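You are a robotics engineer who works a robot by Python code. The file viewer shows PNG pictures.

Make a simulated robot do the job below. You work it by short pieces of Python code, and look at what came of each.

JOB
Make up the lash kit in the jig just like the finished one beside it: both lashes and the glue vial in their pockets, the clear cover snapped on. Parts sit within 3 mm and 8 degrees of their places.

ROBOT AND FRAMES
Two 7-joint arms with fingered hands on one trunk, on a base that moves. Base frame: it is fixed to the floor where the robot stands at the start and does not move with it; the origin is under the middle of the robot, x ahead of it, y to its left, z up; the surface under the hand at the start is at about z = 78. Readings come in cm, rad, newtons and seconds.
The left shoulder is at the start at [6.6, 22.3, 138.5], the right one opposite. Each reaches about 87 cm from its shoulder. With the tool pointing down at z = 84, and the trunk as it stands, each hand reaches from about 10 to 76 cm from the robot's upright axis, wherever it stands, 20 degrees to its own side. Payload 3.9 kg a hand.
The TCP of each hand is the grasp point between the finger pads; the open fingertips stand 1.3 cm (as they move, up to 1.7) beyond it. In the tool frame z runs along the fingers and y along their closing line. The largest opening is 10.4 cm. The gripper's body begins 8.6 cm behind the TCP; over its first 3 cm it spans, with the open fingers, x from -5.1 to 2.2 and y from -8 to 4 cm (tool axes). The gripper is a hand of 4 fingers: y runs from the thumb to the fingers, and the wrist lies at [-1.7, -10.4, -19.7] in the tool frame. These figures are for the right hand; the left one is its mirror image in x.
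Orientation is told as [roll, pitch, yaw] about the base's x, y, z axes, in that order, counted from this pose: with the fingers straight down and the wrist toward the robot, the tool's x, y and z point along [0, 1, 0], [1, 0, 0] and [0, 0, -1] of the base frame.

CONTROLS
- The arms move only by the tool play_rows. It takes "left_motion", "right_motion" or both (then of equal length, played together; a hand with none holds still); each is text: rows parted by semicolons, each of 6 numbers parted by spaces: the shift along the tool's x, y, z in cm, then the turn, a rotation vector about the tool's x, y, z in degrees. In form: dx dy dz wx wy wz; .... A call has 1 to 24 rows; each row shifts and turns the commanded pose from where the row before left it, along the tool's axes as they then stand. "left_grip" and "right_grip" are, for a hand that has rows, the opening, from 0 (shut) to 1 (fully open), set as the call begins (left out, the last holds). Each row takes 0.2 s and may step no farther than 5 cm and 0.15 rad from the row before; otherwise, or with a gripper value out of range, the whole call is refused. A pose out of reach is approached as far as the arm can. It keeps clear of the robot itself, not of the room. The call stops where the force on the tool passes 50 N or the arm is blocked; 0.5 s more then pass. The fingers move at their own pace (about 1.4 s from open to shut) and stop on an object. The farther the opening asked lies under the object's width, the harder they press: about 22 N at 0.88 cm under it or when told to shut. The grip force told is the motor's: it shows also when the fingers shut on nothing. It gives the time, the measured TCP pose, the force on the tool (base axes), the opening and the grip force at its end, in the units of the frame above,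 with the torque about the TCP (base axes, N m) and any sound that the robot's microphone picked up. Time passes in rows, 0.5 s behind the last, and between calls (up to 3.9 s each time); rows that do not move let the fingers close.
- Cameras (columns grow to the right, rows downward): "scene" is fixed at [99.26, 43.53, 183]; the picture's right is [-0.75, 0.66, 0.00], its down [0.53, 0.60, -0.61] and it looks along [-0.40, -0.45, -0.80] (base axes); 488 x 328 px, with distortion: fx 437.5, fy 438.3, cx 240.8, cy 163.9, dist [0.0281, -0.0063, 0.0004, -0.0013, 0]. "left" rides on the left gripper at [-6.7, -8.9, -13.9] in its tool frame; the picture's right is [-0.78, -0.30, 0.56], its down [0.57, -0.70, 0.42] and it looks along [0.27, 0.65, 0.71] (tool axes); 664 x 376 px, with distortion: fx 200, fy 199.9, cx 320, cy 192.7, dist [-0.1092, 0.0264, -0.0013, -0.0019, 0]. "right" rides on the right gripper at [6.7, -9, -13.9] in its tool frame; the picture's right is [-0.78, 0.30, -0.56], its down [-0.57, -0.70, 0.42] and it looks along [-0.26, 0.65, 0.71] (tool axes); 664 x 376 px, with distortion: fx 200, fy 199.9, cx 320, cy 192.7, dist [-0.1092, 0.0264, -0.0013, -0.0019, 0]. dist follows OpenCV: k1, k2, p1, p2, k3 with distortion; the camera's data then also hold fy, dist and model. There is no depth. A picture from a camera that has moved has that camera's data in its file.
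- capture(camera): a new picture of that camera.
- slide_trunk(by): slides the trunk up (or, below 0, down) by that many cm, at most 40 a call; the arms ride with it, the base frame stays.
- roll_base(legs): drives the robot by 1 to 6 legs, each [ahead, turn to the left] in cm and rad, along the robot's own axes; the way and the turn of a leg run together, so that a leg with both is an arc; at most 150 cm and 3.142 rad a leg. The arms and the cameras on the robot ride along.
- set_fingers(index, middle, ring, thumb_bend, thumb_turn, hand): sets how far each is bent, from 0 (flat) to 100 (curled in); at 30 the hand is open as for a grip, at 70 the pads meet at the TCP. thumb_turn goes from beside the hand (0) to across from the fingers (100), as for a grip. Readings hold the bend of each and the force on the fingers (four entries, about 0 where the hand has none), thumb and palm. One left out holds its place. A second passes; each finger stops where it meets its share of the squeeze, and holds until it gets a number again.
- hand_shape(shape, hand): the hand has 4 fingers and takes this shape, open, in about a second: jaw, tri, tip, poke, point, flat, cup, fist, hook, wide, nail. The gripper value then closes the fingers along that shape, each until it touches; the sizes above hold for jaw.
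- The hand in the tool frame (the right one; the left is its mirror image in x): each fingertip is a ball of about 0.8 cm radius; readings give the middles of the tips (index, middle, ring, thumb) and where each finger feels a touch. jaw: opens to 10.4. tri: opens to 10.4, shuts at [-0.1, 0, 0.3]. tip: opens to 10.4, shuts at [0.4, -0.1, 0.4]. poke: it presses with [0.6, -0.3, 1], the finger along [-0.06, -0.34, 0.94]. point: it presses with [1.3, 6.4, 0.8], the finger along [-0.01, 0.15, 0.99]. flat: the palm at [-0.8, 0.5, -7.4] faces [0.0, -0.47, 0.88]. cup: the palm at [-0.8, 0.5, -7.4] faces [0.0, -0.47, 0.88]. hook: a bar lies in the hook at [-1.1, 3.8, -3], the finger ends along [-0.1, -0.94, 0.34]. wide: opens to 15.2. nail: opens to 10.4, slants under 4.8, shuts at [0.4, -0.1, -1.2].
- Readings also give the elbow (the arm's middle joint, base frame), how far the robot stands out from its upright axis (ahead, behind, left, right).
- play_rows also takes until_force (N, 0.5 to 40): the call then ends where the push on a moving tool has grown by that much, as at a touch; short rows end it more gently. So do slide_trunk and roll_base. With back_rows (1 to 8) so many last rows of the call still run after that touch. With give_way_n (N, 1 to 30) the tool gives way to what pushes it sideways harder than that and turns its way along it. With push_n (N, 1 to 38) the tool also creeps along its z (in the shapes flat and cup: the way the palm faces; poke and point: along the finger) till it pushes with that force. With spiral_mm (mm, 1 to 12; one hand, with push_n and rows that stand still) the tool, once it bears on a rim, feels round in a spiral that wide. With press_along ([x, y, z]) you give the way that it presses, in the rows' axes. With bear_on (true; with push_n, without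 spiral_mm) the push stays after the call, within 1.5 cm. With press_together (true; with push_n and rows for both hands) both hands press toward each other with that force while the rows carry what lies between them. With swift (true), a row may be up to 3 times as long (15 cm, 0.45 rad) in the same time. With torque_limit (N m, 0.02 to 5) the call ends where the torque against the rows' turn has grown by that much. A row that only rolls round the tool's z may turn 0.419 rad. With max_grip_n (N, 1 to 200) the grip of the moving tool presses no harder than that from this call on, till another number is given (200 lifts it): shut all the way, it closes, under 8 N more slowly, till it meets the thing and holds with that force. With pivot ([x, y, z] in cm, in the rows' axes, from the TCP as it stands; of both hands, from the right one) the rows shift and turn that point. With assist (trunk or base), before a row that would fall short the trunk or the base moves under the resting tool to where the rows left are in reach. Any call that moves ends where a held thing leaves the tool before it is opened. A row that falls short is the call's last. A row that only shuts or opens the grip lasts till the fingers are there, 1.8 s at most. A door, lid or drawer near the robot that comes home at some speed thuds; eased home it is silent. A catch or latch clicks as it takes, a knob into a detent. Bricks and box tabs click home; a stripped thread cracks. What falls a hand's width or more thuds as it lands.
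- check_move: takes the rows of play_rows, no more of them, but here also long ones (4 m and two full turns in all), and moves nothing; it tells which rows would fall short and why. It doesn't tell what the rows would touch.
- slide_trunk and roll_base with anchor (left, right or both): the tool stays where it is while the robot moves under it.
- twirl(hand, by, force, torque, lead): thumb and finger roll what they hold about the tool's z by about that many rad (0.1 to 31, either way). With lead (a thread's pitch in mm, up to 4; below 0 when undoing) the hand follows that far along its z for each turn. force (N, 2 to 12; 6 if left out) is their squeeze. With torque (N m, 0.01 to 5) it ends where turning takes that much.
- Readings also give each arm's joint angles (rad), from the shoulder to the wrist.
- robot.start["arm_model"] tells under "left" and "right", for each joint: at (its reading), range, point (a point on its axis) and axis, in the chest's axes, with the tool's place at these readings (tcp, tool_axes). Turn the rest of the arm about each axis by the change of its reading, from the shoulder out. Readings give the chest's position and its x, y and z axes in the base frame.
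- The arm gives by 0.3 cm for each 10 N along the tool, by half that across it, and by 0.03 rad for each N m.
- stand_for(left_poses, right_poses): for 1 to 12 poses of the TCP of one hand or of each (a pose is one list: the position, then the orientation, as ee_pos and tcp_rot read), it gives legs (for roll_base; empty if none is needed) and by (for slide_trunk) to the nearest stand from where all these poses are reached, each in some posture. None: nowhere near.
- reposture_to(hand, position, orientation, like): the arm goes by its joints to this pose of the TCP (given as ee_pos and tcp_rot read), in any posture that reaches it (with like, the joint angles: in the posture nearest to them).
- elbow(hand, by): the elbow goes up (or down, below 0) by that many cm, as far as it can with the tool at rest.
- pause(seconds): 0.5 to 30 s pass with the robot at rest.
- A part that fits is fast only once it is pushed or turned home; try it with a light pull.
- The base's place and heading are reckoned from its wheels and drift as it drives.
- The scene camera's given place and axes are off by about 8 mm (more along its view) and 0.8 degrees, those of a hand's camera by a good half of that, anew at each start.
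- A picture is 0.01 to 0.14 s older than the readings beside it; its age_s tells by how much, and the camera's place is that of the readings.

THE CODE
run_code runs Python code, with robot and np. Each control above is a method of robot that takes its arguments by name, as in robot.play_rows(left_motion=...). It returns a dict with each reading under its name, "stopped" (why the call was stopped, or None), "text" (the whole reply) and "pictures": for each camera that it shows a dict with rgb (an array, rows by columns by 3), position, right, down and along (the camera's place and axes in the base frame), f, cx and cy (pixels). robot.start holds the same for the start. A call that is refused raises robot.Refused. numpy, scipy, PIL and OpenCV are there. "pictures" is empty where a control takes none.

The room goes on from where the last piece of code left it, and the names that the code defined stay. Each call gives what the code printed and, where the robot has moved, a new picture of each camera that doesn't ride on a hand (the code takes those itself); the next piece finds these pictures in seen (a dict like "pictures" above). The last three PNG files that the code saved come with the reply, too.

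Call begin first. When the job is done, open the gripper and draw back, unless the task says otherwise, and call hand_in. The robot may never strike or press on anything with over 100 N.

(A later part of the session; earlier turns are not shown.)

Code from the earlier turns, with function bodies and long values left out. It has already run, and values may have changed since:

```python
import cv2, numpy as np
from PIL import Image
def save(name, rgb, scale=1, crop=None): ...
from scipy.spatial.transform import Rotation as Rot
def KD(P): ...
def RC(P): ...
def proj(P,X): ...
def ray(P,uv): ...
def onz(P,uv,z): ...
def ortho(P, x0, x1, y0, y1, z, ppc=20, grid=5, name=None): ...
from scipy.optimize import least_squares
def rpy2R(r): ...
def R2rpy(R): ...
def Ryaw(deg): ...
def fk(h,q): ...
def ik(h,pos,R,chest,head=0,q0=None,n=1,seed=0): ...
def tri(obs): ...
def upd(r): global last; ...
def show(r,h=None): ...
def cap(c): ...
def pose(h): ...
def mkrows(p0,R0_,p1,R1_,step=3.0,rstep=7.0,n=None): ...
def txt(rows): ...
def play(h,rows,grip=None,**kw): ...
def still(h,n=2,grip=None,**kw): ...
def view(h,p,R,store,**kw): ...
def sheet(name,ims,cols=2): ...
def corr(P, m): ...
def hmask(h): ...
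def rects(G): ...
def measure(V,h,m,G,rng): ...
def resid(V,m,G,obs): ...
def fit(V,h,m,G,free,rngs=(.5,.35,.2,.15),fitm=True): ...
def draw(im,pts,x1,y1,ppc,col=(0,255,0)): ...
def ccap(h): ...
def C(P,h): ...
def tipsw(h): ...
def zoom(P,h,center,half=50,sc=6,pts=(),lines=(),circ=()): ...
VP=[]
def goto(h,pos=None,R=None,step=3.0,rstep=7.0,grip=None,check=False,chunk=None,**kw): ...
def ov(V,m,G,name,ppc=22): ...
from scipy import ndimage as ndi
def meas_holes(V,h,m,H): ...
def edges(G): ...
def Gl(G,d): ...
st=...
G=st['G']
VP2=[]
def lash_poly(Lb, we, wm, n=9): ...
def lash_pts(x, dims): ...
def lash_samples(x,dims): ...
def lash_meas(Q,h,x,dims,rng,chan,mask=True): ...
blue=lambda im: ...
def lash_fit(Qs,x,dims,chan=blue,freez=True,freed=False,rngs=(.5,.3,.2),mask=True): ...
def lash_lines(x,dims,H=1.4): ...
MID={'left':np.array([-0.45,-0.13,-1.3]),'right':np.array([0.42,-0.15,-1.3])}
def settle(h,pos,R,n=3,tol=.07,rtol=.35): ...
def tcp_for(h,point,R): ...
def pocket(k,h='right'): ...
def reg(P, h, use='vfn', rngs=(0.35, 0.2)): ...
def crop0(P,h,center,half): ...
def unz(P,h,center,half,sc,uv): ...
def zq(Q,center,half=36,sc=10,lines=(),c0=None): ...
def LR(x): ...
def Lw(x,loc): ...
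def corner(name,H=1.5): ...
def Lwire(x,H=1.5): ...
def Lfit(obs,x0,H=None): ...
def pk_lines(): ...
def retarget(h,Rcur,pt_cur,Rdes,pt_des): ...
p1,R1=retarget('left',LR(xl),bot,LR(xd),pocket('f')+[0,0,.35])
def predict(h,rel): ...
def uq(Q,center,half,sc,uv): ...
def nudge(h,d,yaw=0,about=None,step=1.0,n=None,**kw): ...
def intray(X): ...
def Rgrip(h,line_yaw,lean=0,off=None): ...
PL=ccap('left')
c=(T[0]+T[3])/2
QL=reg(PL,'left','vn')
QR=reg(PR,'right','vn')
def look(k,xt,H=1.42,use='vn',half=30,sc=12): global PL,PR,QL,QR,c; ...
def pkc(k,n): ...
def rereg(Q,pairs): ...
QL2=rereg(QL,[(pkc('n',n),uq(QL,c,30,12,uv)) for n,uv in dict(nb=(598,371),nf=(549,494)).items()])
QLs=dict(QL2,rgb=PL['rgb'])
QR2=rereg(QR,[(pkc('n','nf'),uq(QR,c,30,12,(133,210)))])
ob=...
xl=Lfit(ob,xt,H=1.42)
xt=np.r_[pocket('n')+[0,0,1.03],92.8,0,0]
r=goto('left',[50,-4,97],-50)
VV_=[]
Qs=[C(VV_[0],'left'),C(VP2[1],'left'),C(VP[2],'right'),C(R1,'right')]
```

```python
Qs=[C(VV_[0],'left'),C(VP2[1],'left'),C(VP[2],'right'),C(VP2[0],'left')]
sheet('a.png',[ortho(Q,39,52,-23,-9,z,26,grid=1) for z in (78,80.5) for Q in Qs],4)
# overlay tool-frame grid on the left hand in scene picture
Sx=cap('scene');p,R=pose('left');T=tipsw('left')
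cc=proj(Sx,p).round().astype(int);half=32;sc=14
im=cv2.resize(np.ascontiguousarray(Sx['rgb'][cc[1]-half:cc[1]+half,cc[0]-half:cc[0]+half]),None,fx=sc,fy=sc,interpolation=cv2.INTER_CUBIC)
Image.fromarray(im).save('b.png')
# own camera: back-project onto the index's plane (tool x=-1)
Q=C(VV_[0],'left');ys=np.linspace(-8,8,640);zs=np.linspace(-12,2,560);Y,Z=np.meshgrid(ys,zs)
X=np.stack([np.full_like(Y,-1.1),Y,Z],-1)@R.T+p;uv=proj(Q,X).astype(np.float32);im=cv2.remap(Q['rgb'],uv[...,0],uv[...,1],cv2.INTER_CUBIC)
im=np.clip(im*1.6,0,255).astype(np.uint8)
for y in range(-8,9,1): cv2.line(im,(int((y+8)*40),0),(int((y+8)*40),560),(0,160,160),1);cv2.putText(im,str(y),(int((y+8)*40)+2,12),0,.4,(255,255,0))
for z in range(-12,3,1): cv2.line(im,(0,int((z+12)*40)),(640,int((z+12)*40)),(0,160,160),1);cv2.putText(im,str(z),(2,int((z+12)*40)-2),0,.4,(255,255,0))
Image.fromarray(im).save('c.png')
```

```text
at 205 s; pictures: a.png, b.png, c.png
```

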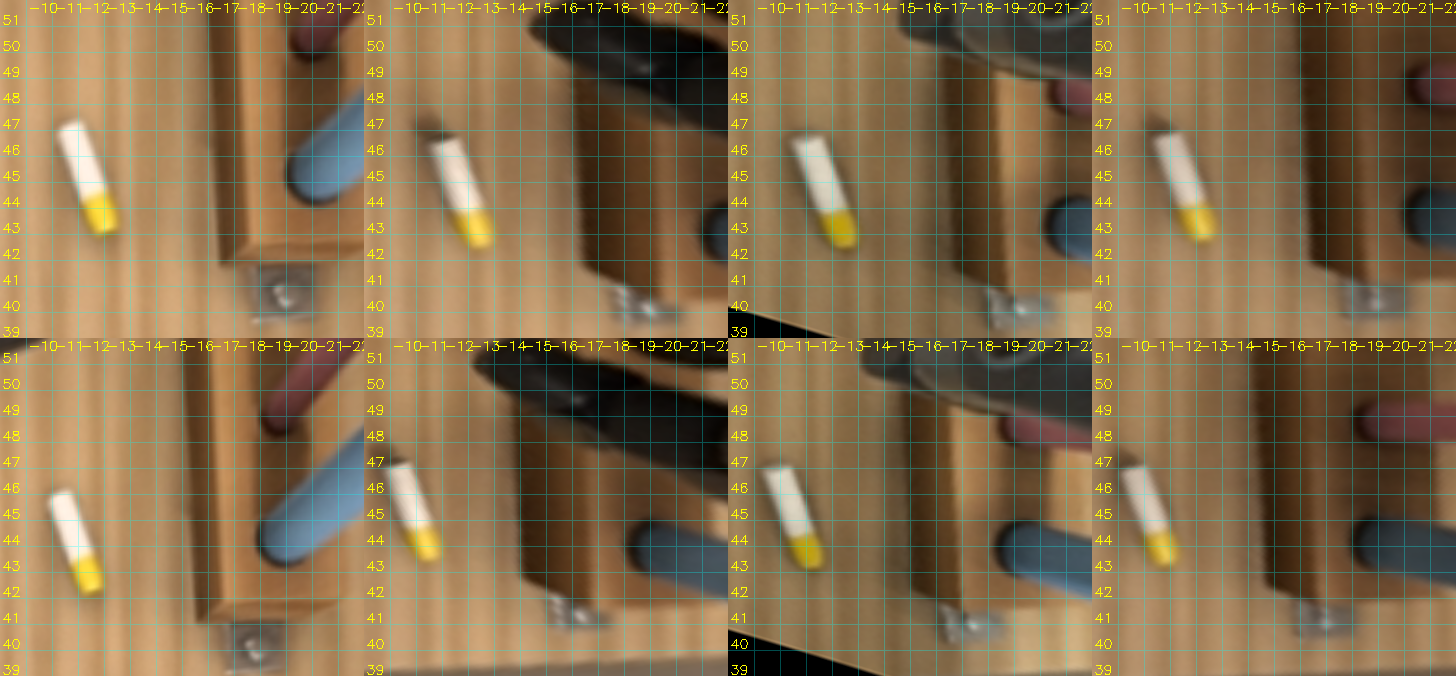

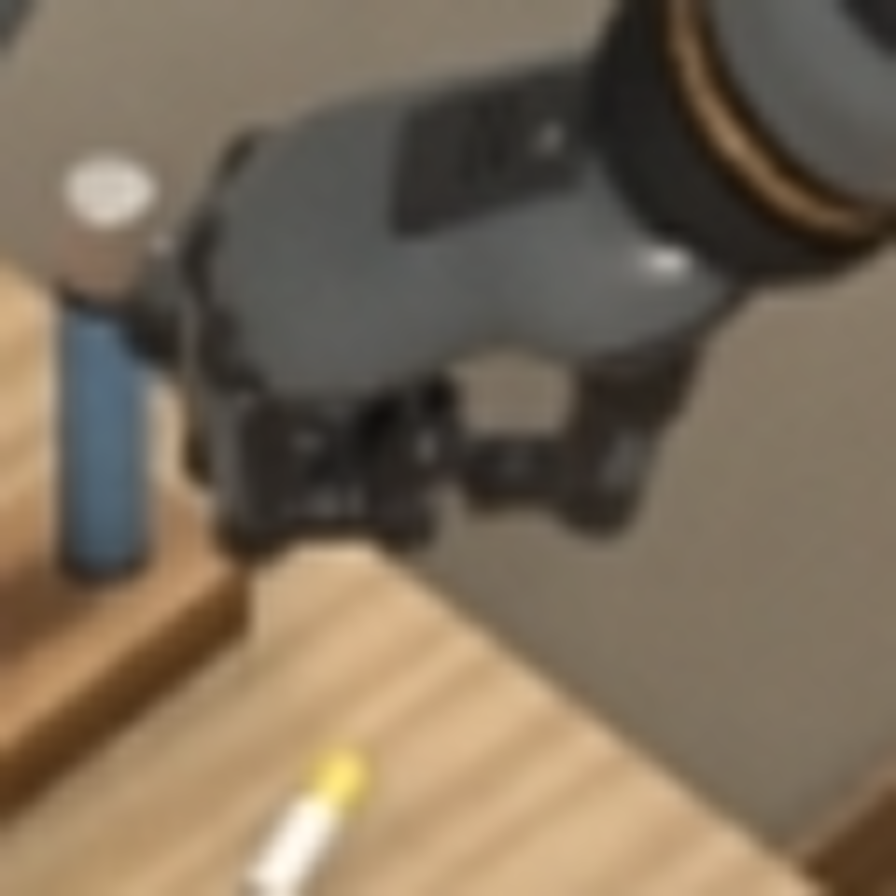

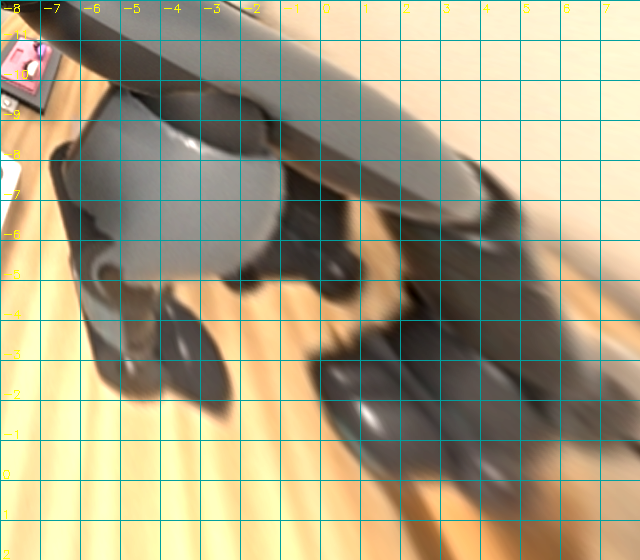

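```python
MID['left']=np.array([-0.42,-0.25,-1.28])
def vial_fit(Q,c0,z=78.53,w=3.2):
    ppc=30;im=ortho(Q,c0[0]-w,c0[0]+w,c0[1]-w,c0[1]+w,z,ppc,grid=0);f=im.astype(float)
    hsv=cv2.cvtColor(im,cv2.COLOR_RGB2HSV).astype(float)
    wh=(hsv[...,1]<65)&(hsv[...,2]>70);ye=(hsv[...,1]>150)&(hsv[...,0]>=19)&(hsv[...,2]>70)
    m=ndi.binary_closing(wh|ye,iterations=4);lab,n=ndi.label(m);k=np.argmax(ndi.sum(m,lab,range(1,n+1)))+1;m=lab==k
    r_,c_=np.nonzero(m);P=np.c_[c0[0]+w-(r_+.5)/ppc,c0[1]+w-(c_+.5)/ppc];mu=P.mean(0);u,s,vt=np.linalg.svd(P-mu,full_matrices=False);d=vt[0]
    if (P[ye[r_,c_]].mean(0)-mu)@d<0: d=-d
    t=(P-mu)@d;q=(P-mu)@vt[1];lo,hi=np.percentile(t,[.5,99.5]);im[m^ndi.binary_erosion(m)]=[0,255,0]
    return mu+d*(lo+hi)/2,np.degrees(np.arctan2(d[1],d[0])),hi-lo,np.ptp(np.percentile(q,[1,99])),im
ims=[]
for Q in Qs:
    o=vial_fit(Q,[44.8,-11.9]);print(o[:4]);ims.append(o[4])
Rg=Rgrip('left',-70.5)
vd=np.array([np.cos(np.radians(199.5)),np.sin(np.radians(199.5)),0])
pg=tcp_for('left',np.array([44.9,-11.8,78.85])+.5*vd,Rg)
r=goto('left',pg+[0,.3,7],Rg,step=1.5,until_force=3)
r=goto('left',pg+[0,0,3.5],Rg,step=.5,until_force=3);show(r,'left');print(r['left_finger forces'])
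P=ccap('left');o=vial_fit(C(P,'left'),[44.8,-11.9],w=2.6);print(o[:4]);ims.append(o[4])
sheet('a.png',ims,5);save('b.png',P['rgb'],2)
```

```text
code50:9: RuntimeWarning: Mean of empty slice.
  if (P[ye[r_,c_]].mean(0)-mu)@d<0: d=-d
numpy/_core/_methods.py:136: RuntimeWarning: invalid value encountered in divide
  ret = um.true_divide(
(array([ 45.67, -12.03]), np.float64(-161.52912035792616), np.float64(2.7087423397582313), np.float64(1.050747653977361))
(array([ 45.42, -12.13]), np.float64(-158.7260833671607), np.float64(2.65593633187755), np.float64(1.0731698306770125))
(array([ 44.64, -12.55]), np.float64(-159.16954619863398), np.float64(4.50881577217633), np.float64(1.2961179323835834))
(array([ 45.59, -12.06]), np.float64(-158.0193201144929), np.float64(2.6566113447044097), np.float64(1.0306265062835818))
left pos [44.62, -11.89, 81.05] rot [  0.     0.   -49.33] F [1.5, 0.6, -0.6] w 2.14 gf 0.0 elbow [30.19, 29.82, 107.26]
stopped None base [13.4, 10.67, -0.001] chest [13.5, 10.86, 134.58] t 210.2
[0.0, 0.0, 0.0, 0.0, 0.1, 0.0]
(array([ 44.74, -12.3 ]), np.float64(-162.9534611380071), np.float64(4.516182579574676), np.float64(1.2199654312647652))
at 210 s; pictures: scene, a.png, b.png
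```

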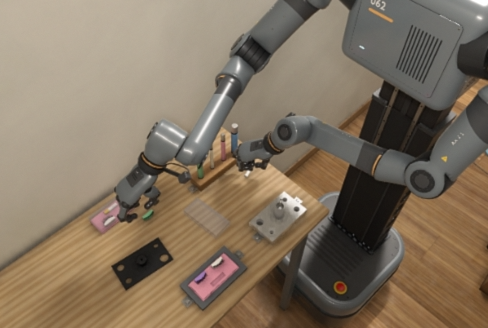

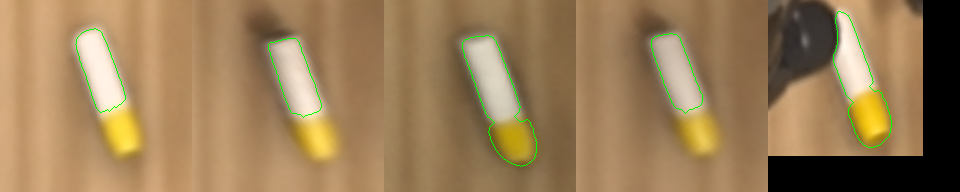

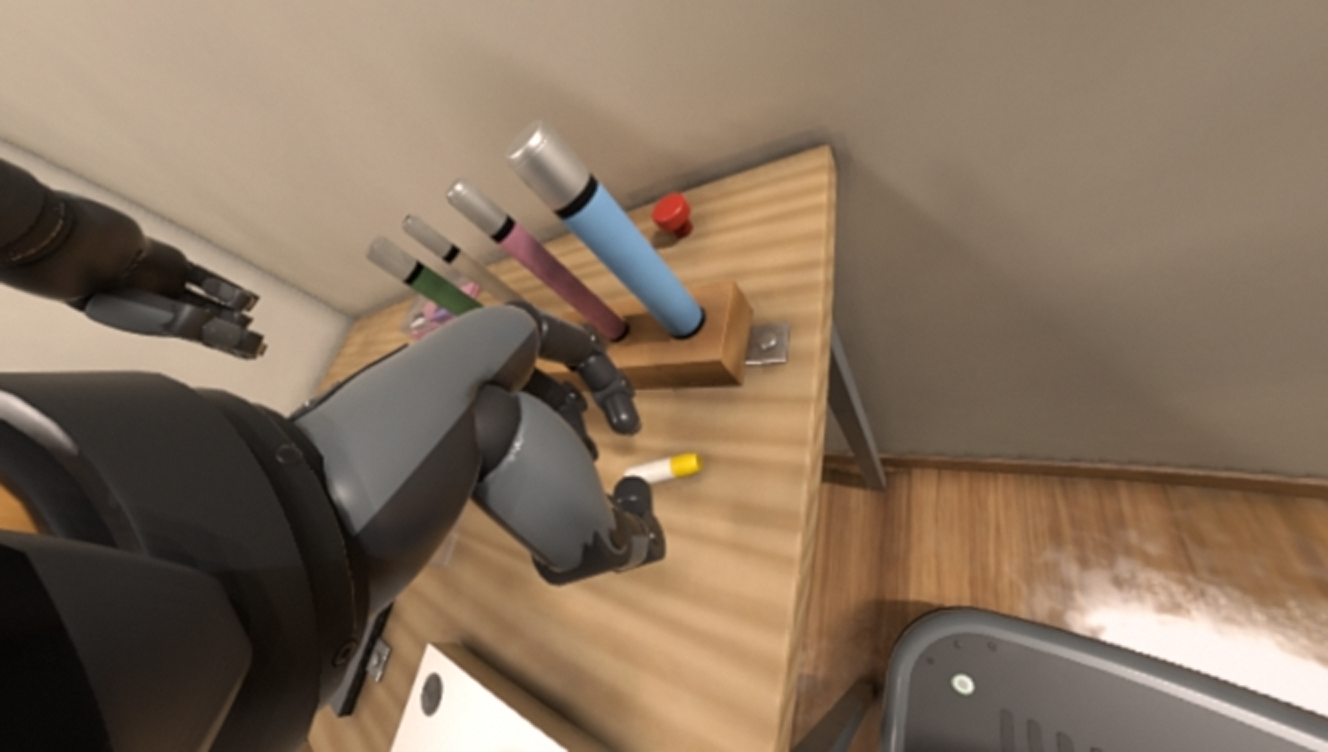

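```python
Rg=Rgrip('left',-69.5);vd=np.array([np.cos(np.radians(200.5)),np.sin(np.radians(200.5)),0])
pg=tcp_for('left',np.array([44.97,-12.27,78.85])+.45*vd,Rg);print(pg)
print(settle('left',pg+[0,0,2.2],Rg,n=2,tol=.1))
r=nudge('left',[0,0,-1.5],step=.25,until_force=2);show(r,'left');print(r['left_finger forces'],r.get('left_touch'))
P=ccap('left');T=tipsw('left');print(T)
vl=[[44.97,-12.27,78.53]+2.03*vd,[44.97,-12.27,78.53]-2.03*vd]
sheet('a.png',[zoom(P,'left',[44.97,-12.27,78.53],half=50,sc=8,lines=[vl],circ=[(T[0],.8),(T[3],.8)])],1);save('b.png',P['rgb'],2)
```

```text
[ 45.03 -12.34  77.57]
[0.06 0.08 0.02]
left pos [45.14, -12.27, 78.35] rot [  0.     0.   -48.36] F [0.2, 0.4, 0.1] w 2.14 gf 0.1 elbow [31.1, 29.0, 107.84]
stopped None base [13.4, 10.67, -0.001] chest [13.49, 10.86, 134.63] t 213.4
[0.0, 0.1, 0.1, 0.0, 0.0, 0.0] None
[[ 45.65 -14.13  79.6 ]
 [ 45.76 -11.25  82.91]
 [ 46.89  -9.67  83.69]
 [ 43.81 -10.87  79.62]]
at 213 s; pictures: scene, a.png, b.png
```

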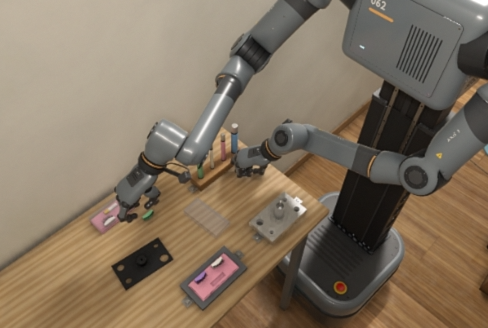

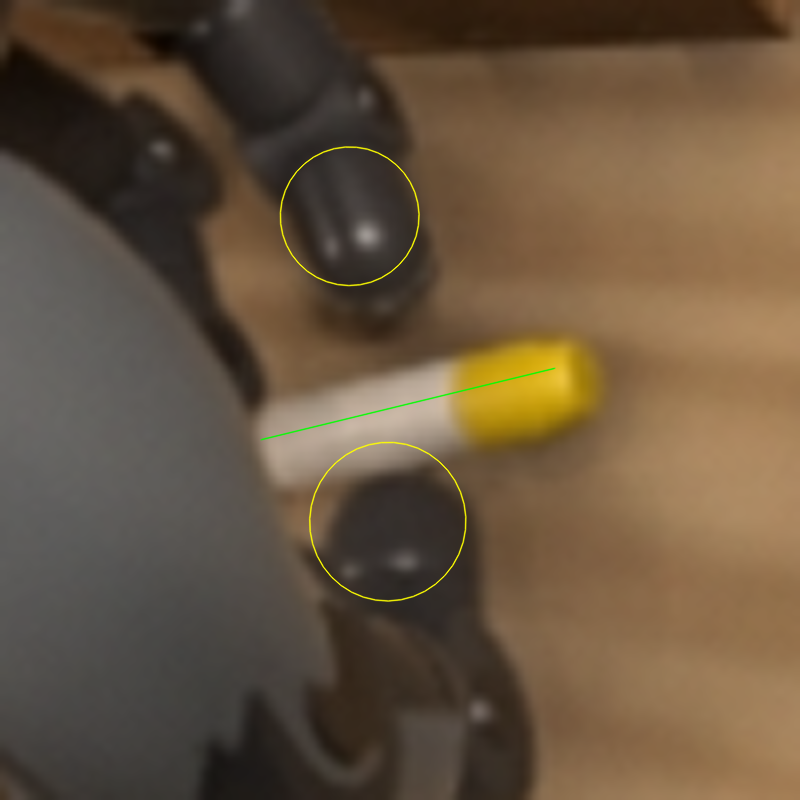

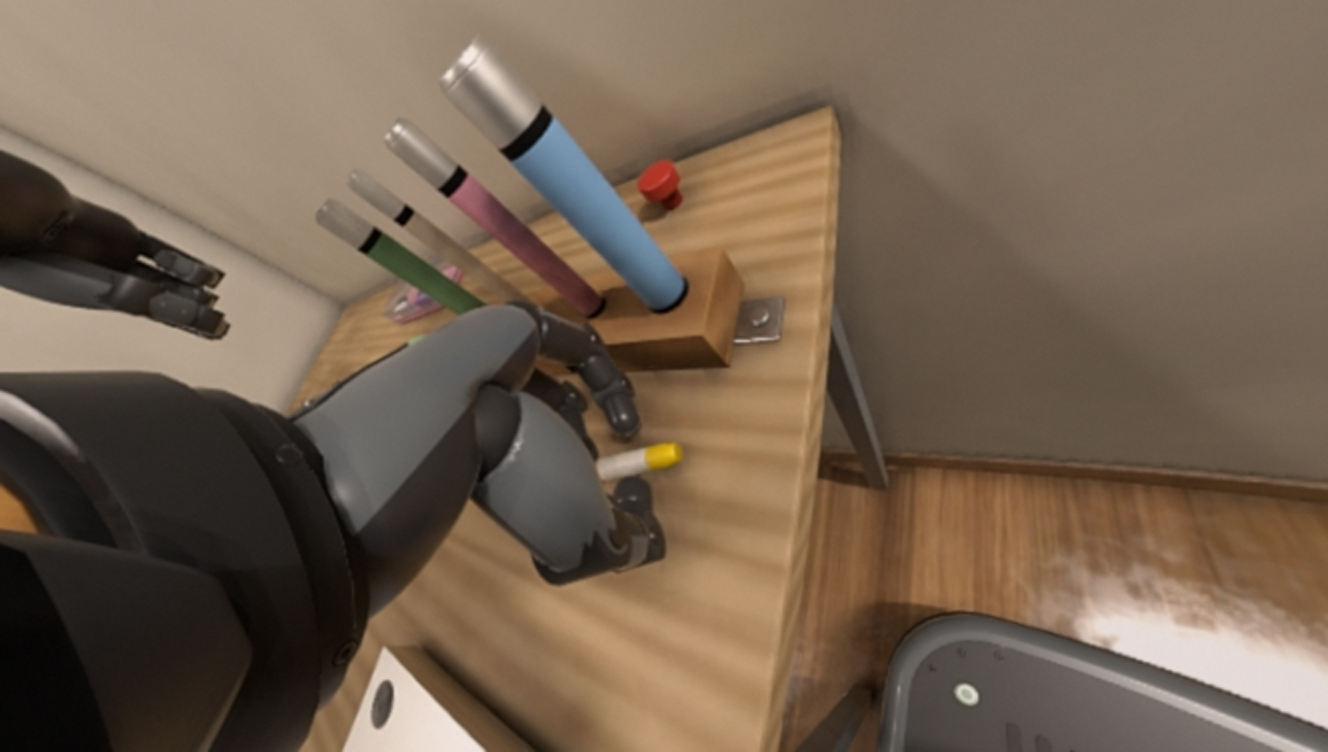

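```python
r=nudge('left',[0,0,-1.3],step=.12,until_force=2.5);show(r,'left');print(r['left_finger forces'],r.get('left_touch'))
r=still('left',10,grip=0.0,max_grip_n=5,push_n=3);show(r,'left');print(r['left_finger forces'],r.get('left_touch'),r['left_fingertips'])
P0=ccap('left')
r=nudge('left',[0,0,4],step=.8);show(r,'left');print(r['left_finger forces'],r.get('left_touch'),r['left_fingertips'])
P=ccap('left');T=tipsw('left')
sheet('a.png',[zoom(P0,'left',[44.97,-12.27,78.53],half=40,sc=9),zoom(P,'left',(T[0]+T[3])/2,half=40,sc=9)],2)
```

```text
STOPPED stopped in row 6 (left hand): the force on the tool changed by as much as was asked; the commanded pose now lies on the row's line, as far along as the tool got
left pos [45.09, -12.16, 77.81] rot [ -0.11  -0.06 -48.24] F [0.4, 2.0, 0.7] w 2.05 gf 0.0 elbow [31.04, 29.02, 107.63]
stopped stopped in row 6 (left hand): the force on the tool changed by as much as was asked; the commanded pose now lies on the row's line, as far along as the tool got base [13.4, 10.67, -0.001] chest [13.47, 10.83, 134.6] t 215.1
[1.5, 0.1, 0.0, 0.0, 0.0, 0.0] [[-1.71, 5.28, -3.26], None, None, None]
left pos [45.12, -12.36, 77.52] rot [ -0.11  -0.11 -48.47] F [0.1, -0.6, 2.2] w 0.57 gf 5.0 elbow [30.75, 28.52, 107.92]
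stopped None base [13.4, 10.67, -0.001] chest [13.46, 10.81, 134.6] t 218.4
[5.4, 0.1, 0.1, 0.0, 4.3, 0.1] [[-0.57, 0.16, -0.93], None, None, [-0.19, -0.8, -1.03]] [[-0.82, 0.66, -1.17], [1.11, -0.26, -5.49], [3.03, -0.54, -6.4], [-0.04, -1.44, -1.42]]
left pos [44.92, -12.19, 81.27] rot [  0.    -0.06 -48.47] F [-0.6, -0.2, -0.2] w 0.52 gf 4.6 elbow [31.56, 29.92, 107.58]
stopped None base [13.4, 10.67, -0.001] chest [13.48, 10.8, 134.6] t 219.9
[3.7, 0.0, 0.0, 0.0, 3.4, 0.0] [[-0.52, 0.23, -0.98], None, None, [-0.19, -0.82, -1.14]] [[-0.82, 0.66, -1.17], [1.11, -0.26, -5.49], [3.03, -0.54, -6.4], [-0.04, -1.44, -1.42]]
at 220 s; pictures: scene, a.png
```

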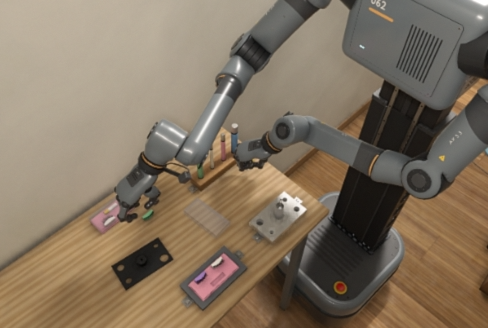

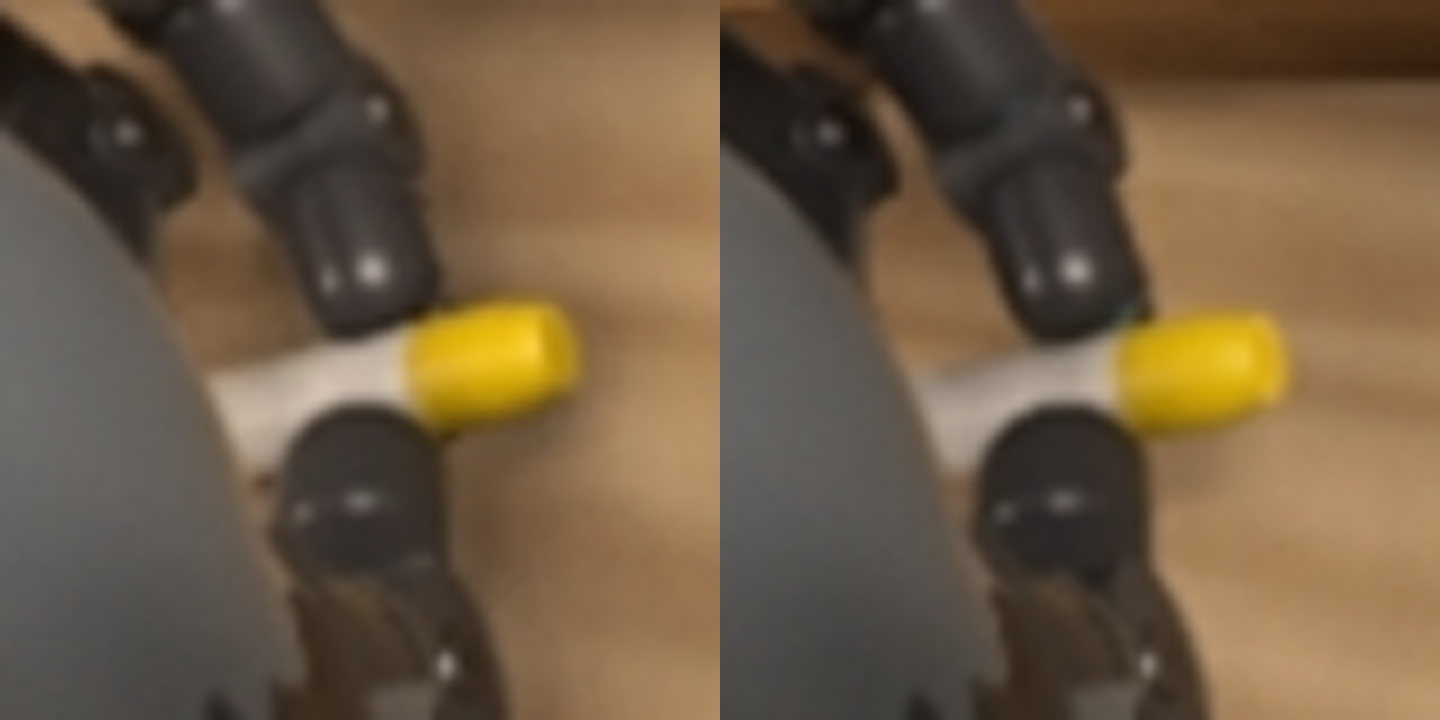

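```python
p,R=pose('left')
goto('left',p+[1,3,3],R,step=1.2)
goto('left',[56,-6,88],R,step=2)
Rp=Rgrip('left',-87.2)
td=np.array([np.cos(np.radians(G['tt'])),np.sin(np.radians(G['tt'])),0])
r=goto('left',[68,4,88],Rp,step=2)
r=upd(robot.slide_trunk(by=-5,anchor='both'))
r=goto('left',tcp_for('left',pocket('v','left')-.45*td+[0,0,3.6],Rp),Rp,step=1.5);show(r,'left');print(r['left_finger forces'],r.get('left_touch'))
r=goto('right',[73,-7,88],10);r=goto('right',[72,-6,82.5],12,step=1.5);show(r,'right')
PR=ccap('right');PL=ccap('left');T=tipsw('left');c=(T[0]+T[3])/2-[0,0,1]
QL=reg(PL,'left','v');QR=reg(PR,'right','v')
sheet('a.png',[zq(Q,c,half=45,sc=8,lines=pk_lines()) for Q in(QL,QR)],2);sheet('b.png',[PL['rgb'],PR['rgb']])
```

```text
left pos [73.91, 7.72, 81.53] rot [ -0.11   0.29 -66.35] F [-0.4, -0.1, 0.2] w 0.44 gf 5.1 elbow [45.66, 38.24, 114.14]
stopped None base [13.4, 10.67, -0.001] chest [13.46, 10.73, 129.85] t 228.4
[3.7, 0.1, 0.0, 0.0, 3.9, 0.0] [[-0.54, 0.18, -0.99], None, None, [-0.2, -0.81, -1.07]]
right pos [72.03, -6.08, 82.23] rot [ 0.06  0.29 11.69] F [0.4, 0.1, 0.3] w 2.23 gf 0.1 elbow [30.2, -23.71, 105.09]
stopped None base [13.4, 10.67, -0.001] chest [13.5, 10.75, 129.82] t 231.7
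reg left [-0. -0. -0.] 1 0.0
reg right [-0.02 -0.12 -0.  ] 3 0.04
at 232 s; pictures: scene, a.png, b.png
```

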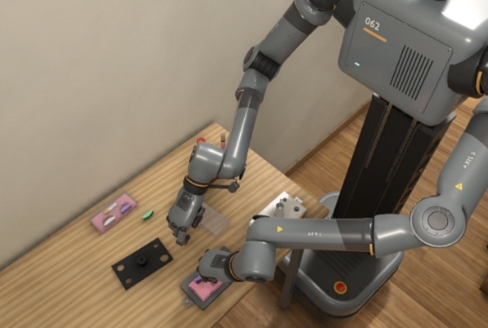

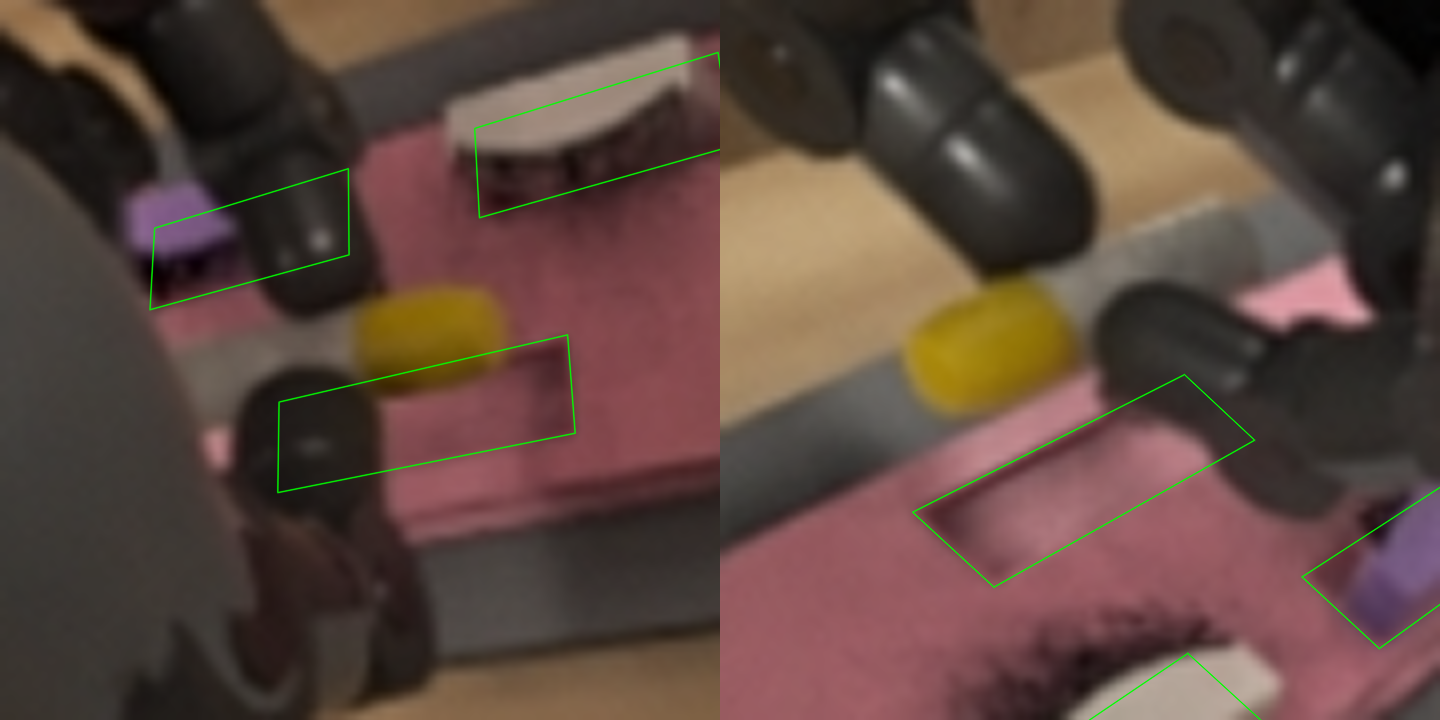

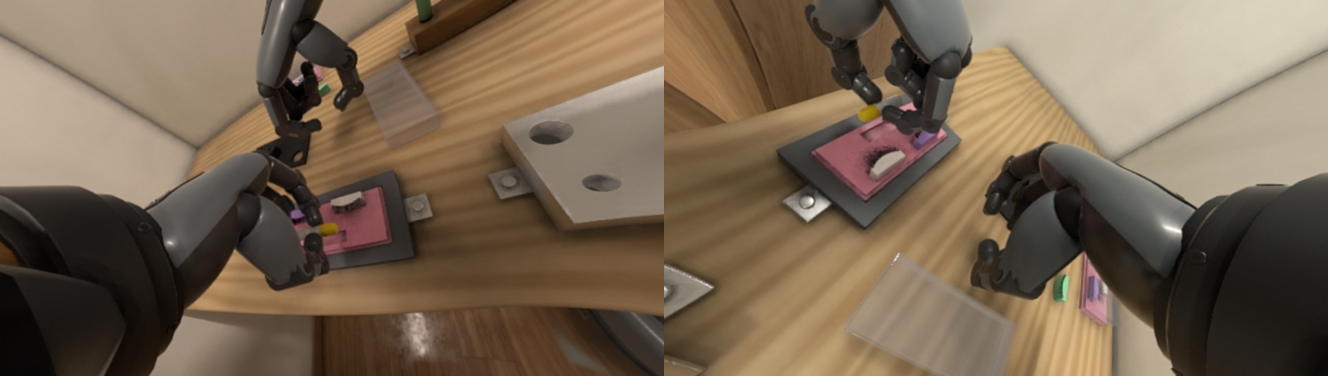

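```python
def Vaxis(x,t):
    d=np.array([np.cos(np.radians(x[3]))*np.cos(np.radians(x[4])),np.sin(np.radians(x[3]))*np.cos(np.radians(x[4])),np.sin(np.radians(x[4]))]);return np.array(x[:3])+np.multiply.outer(t,d)
def Vwire(x,L=4.05,rad=.52):
    d=Vaxis(x,1.)-x[:3];a=np.cross(d,[0,0,1.]);a/=np.linalg.norm(a);b=np.cross(d,a);t=np.linspace(0,2*np.pi,30)[:,None]
    return [Vaxis(x,s)+rad*(np.cos(t)*a+np.sin(t)*b) for s in(-L/2,-L/2+1.35,L/2)]+[Vaxis(x,np.array([-L/2,L/2]))]
def Vfit(obs,x0):
    def f(v):
        o=[]
        for Q,t,uv in obs:
            if t is None:
                a,b=proj(Q,Vaxis(v,np.array([0.,2.])));d=(b-a)/np.linalg.norm(b-a);o.append([(uv-a)@[d[1],-d[0]]])
            else: o.append(proj(Q,Vaxis(v,t))-uv)
        return np.concatenate(o)
    r=least_squares(f,x0);print('res',np.abs(r.fun).mean().round(2));return r.x
ob=[(QL,t,uq(QL,c,45,8,uv)) for t,uv in [(-2.02,(487,328)),(-.67,(375,350)),(None,(185,385))]]+[(QR,t,uq(QR,c,45,8,uv)) for t,uv in [(-2.02,(218,375)),(-.67,(322,326)),(2.02,(515,240))]]
xv=Vfit(ob,[74,7.7,82.5,3,0]);print(xv,intray(xv[:3]),pocket('v'),T)
sheet('a.png',[zq(Q,c,half=45,sc=8,lines=Vwire(xv)+pk_lines()) for Q in(QL,QR)],2)
```

```text
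res 0.16
[73.54  7.97 82.57  1.44  3.9 ] [-0.57  1.75  2.91] [74.07  7.78 79.66] [[73.47  6.73 82.75]
 [74.87  8.34 87.07]
 [76.51  9.36 87.99]
 [73.4   8.92 82.92]]
at 232 s; pictures: a.png
```

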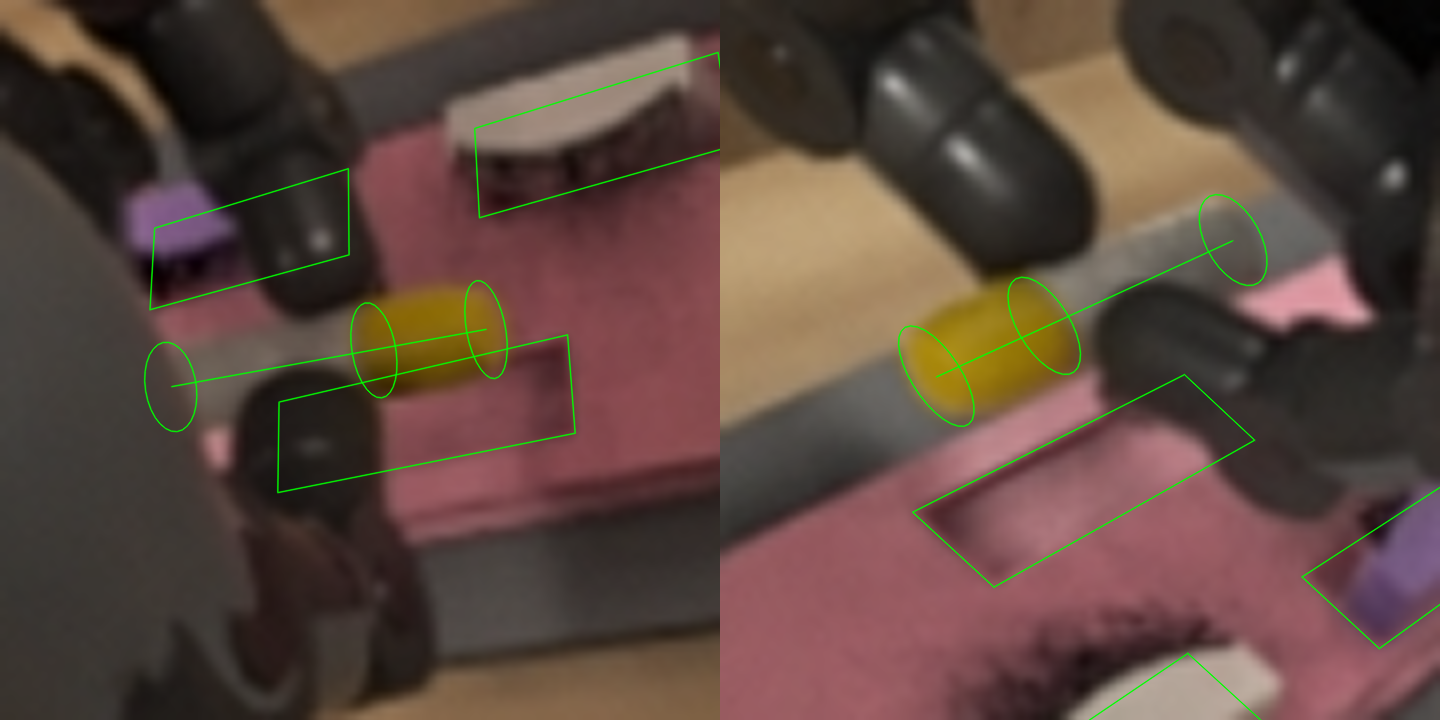

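```python
cj=c+[.7,-2.5,1.5]
def br(im,g=1.7): return np.clip(255*(im/255.)**(1/g),0,255).astype(np.uint8)
sheet('a.png',[br(zq(Q,cj,half=45,sc=8)) for Q in(QL,QR)],2)
```

```text
at 232 s; pictures: a.png
```

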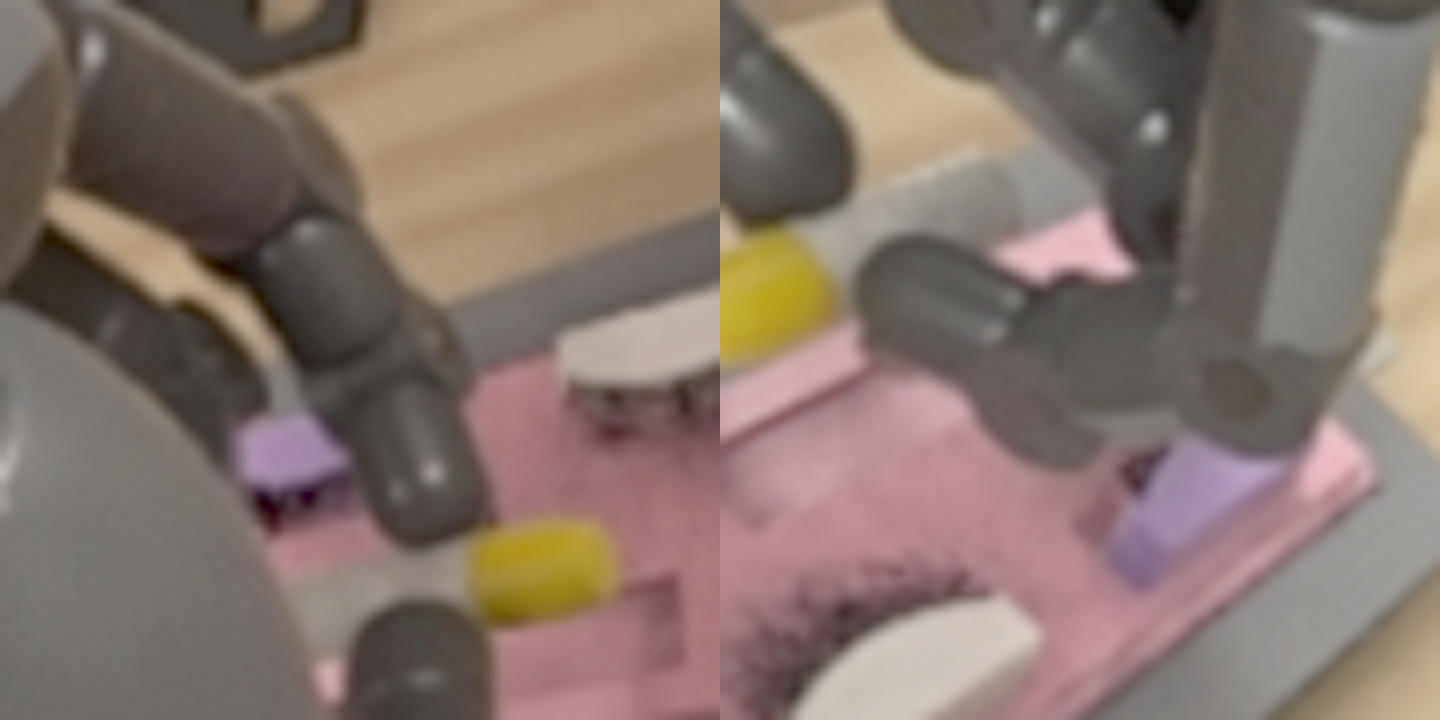

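```python
J={}
for nm,l,r_ in [('DIP disc',(437,340),(315,412)),('PIP disc',(318,150),(522,395)),('tip',(432,490),(190,290))]:
    X,e=tri([(QL,uq(QL,cj,45,8,l)),(QR,uq(QR,cj,45,8,r_))]);J[nm]=X;print(nm,X,e,'rel vial (a,b,z)',intray(X)-intray(xv[:3]))
```

```text
DIP disc [73.24  5.17 83.17] [0.03, 0.03] rel vial (a,b,z) [-0.44 -2.78  0.6 ]
PIP disc [73.66  3.48 85.06] [0.03, 0.03] rel vial (a,b,z) [-0.1  -4.49  2.49]
tip [73.26  7.   83.11] [0.03, 0.03] rel vial (a,b,z) [-0.33 -0.95  0.54]
at 232 s; pictures: none, as the robot has not moved
```

```python
tb=np.array([-td[1],td[0],0])
dR=Rot.from_rotvec(np.radians(-6)*td).as_matrix()@Rot.from_rotvec(np.radians(2.5)*tb).as_matrix()@Rot.from_euler('z',1.3,degrees=True).as_matrix()
p1,R1=retarget('left',np.eye(3),xv[:3],dR,pocket('v')+[0,0,1.0]);print(p1)
r=goto('left',p1+[0,0,1],R1,step=.7,rstep=3)
r=goto('left',p1,R1,step=.25,until_force=1.5);show(r,'left');print(r['left_finger forces'],r.get('left_touch'))
QRs=QR
def lookv(xt):
    global PR,PL,QL,QR,c
    PR=ccap('right');PL=ccap('left');QL=C(PL,'left');QL['position']=QL['position']-st['d'];QR=dict(QRs,rgb=PR['rgb']);c=pocket('v')+[0,-.8,.7]
    sheet('a.png',[br(zq(Q,c,half=40,sc=9,lines=Vwire(xt)+pk_lines()),1.4) for Q in(QL,QR)]+[br(zq(Q,c,half=40,sc=9),1.4) for Q in(QL,QR)],2)
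lookv(np.r_[pocket('v')+[0,0,1.0],2.8,0])
```

```text
[74.46  7.39 79.69]
left pos [74.48, 7.36, 79.68] rot [ -4.3   -4.53 -65.09] F [-0.6, 0.4, -0.7] w 0.44 gf 5.3 elbow [45.29, 36.56, 113.45]
stopped None base [13.4, 10.67, -0.001] chest [13.5, 10.76, 129.82] t 234.0
[3.8, 0.0, 0.0, 0.2, 3.8, 0.0] [[-0.48, 0.24, -1.01], None, None, [-0.22, -0.71, -1.14]]
at 234 s; pictures: scene, a.png
```

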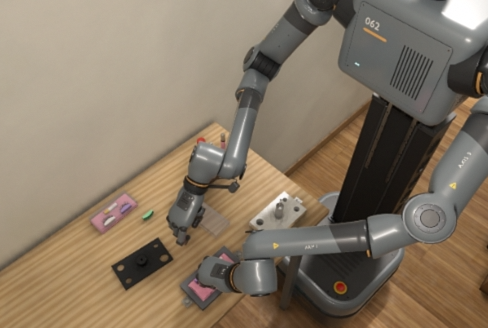

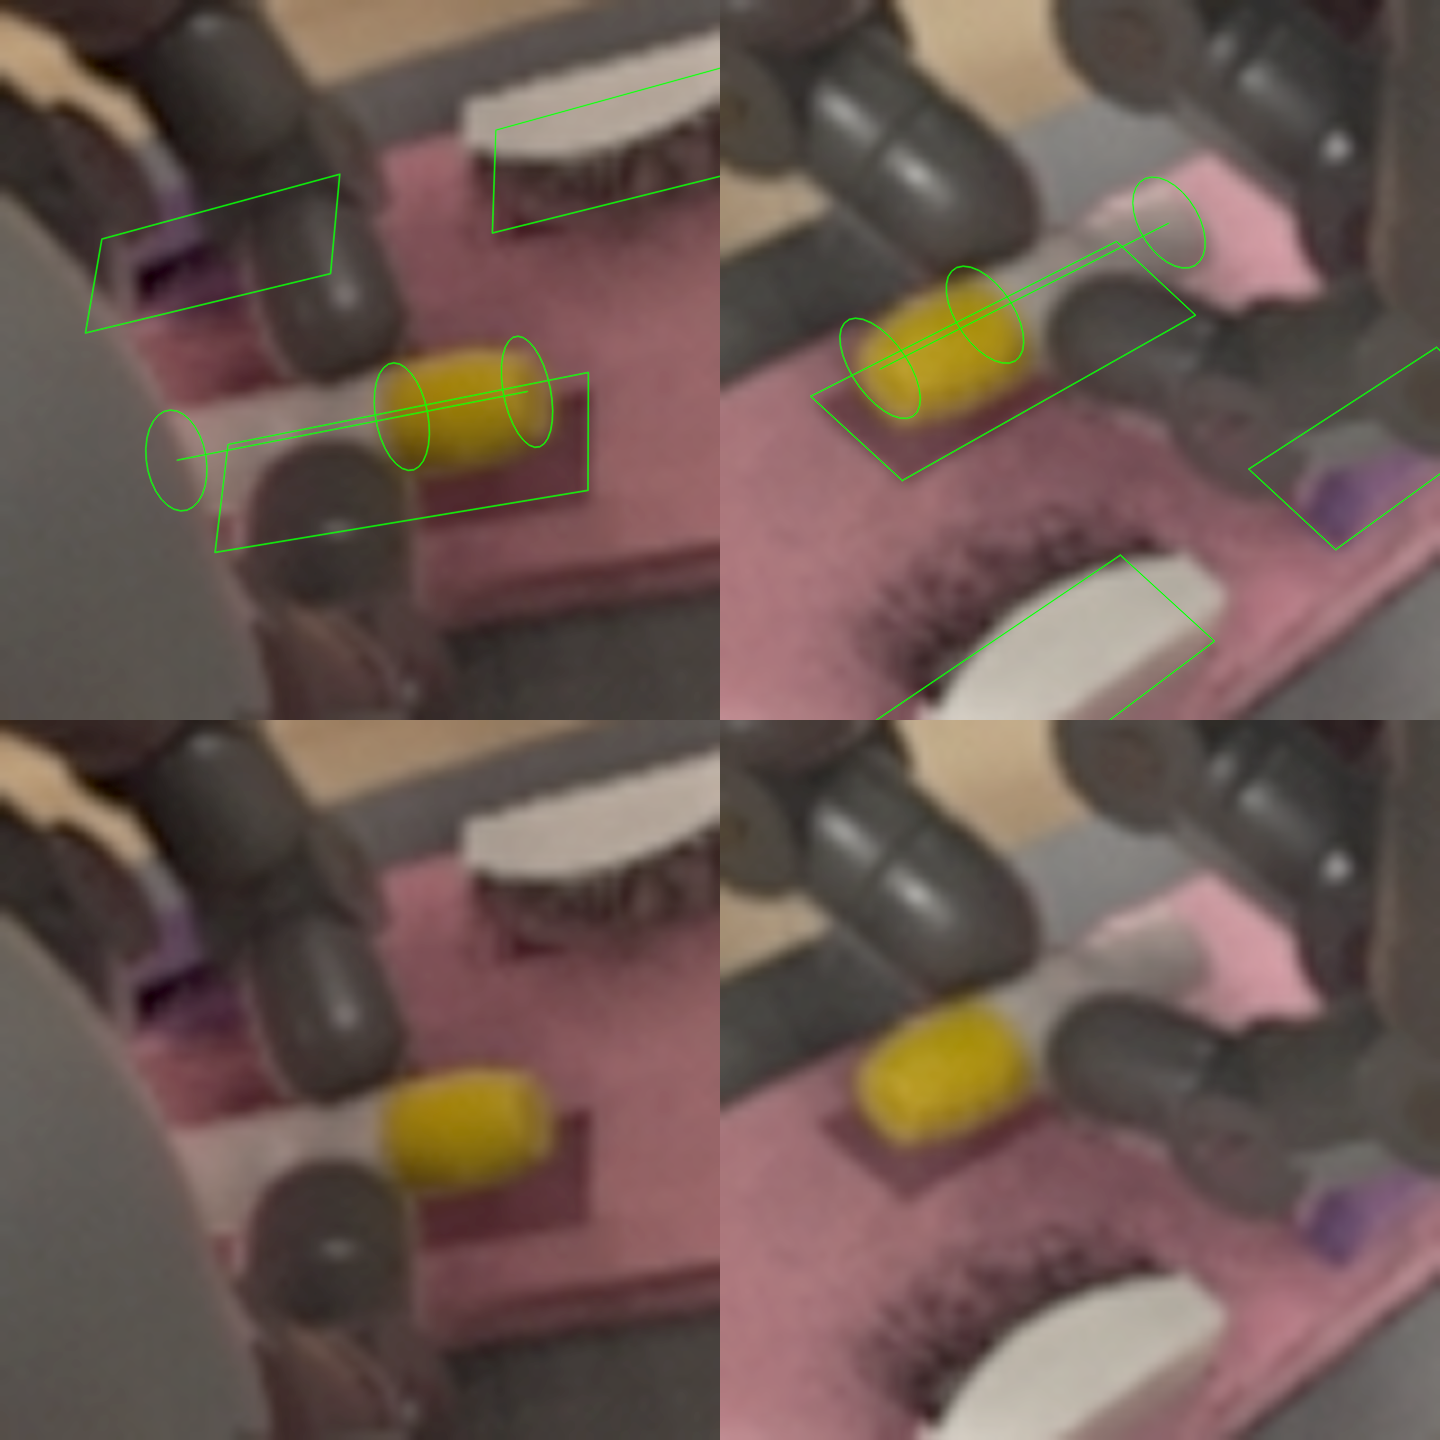

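```python
r=nudge('left',[0,0,-.55],step=.07,until_force=1.0);show(r,'left');print(r['left_finger forces'],r.get('left_touch'))
lookv(np.r_[pocket('v')+[0,0,.6],2.8,0])
```

```text
left pos [74.55, 7.42, 79.21] rot [ -4.3   -4.53 -65.09] F [0.0, 0.5, -0.1] w 0.41 gf 5.2 elbow [45.13, 35.92, 112.93]
stopped None base [13.4, 10.67, -0.001] chest [13.5, 10.75, 129.82] t 235.9
[4.1, 0.0, 0.0, 0.1, 4.1, 0.1] [[-0.74, 0.23, -0.85], None, None, [-0.36, -0.78, -0.99]]
at 236 s; pictures: scene, a.png
```

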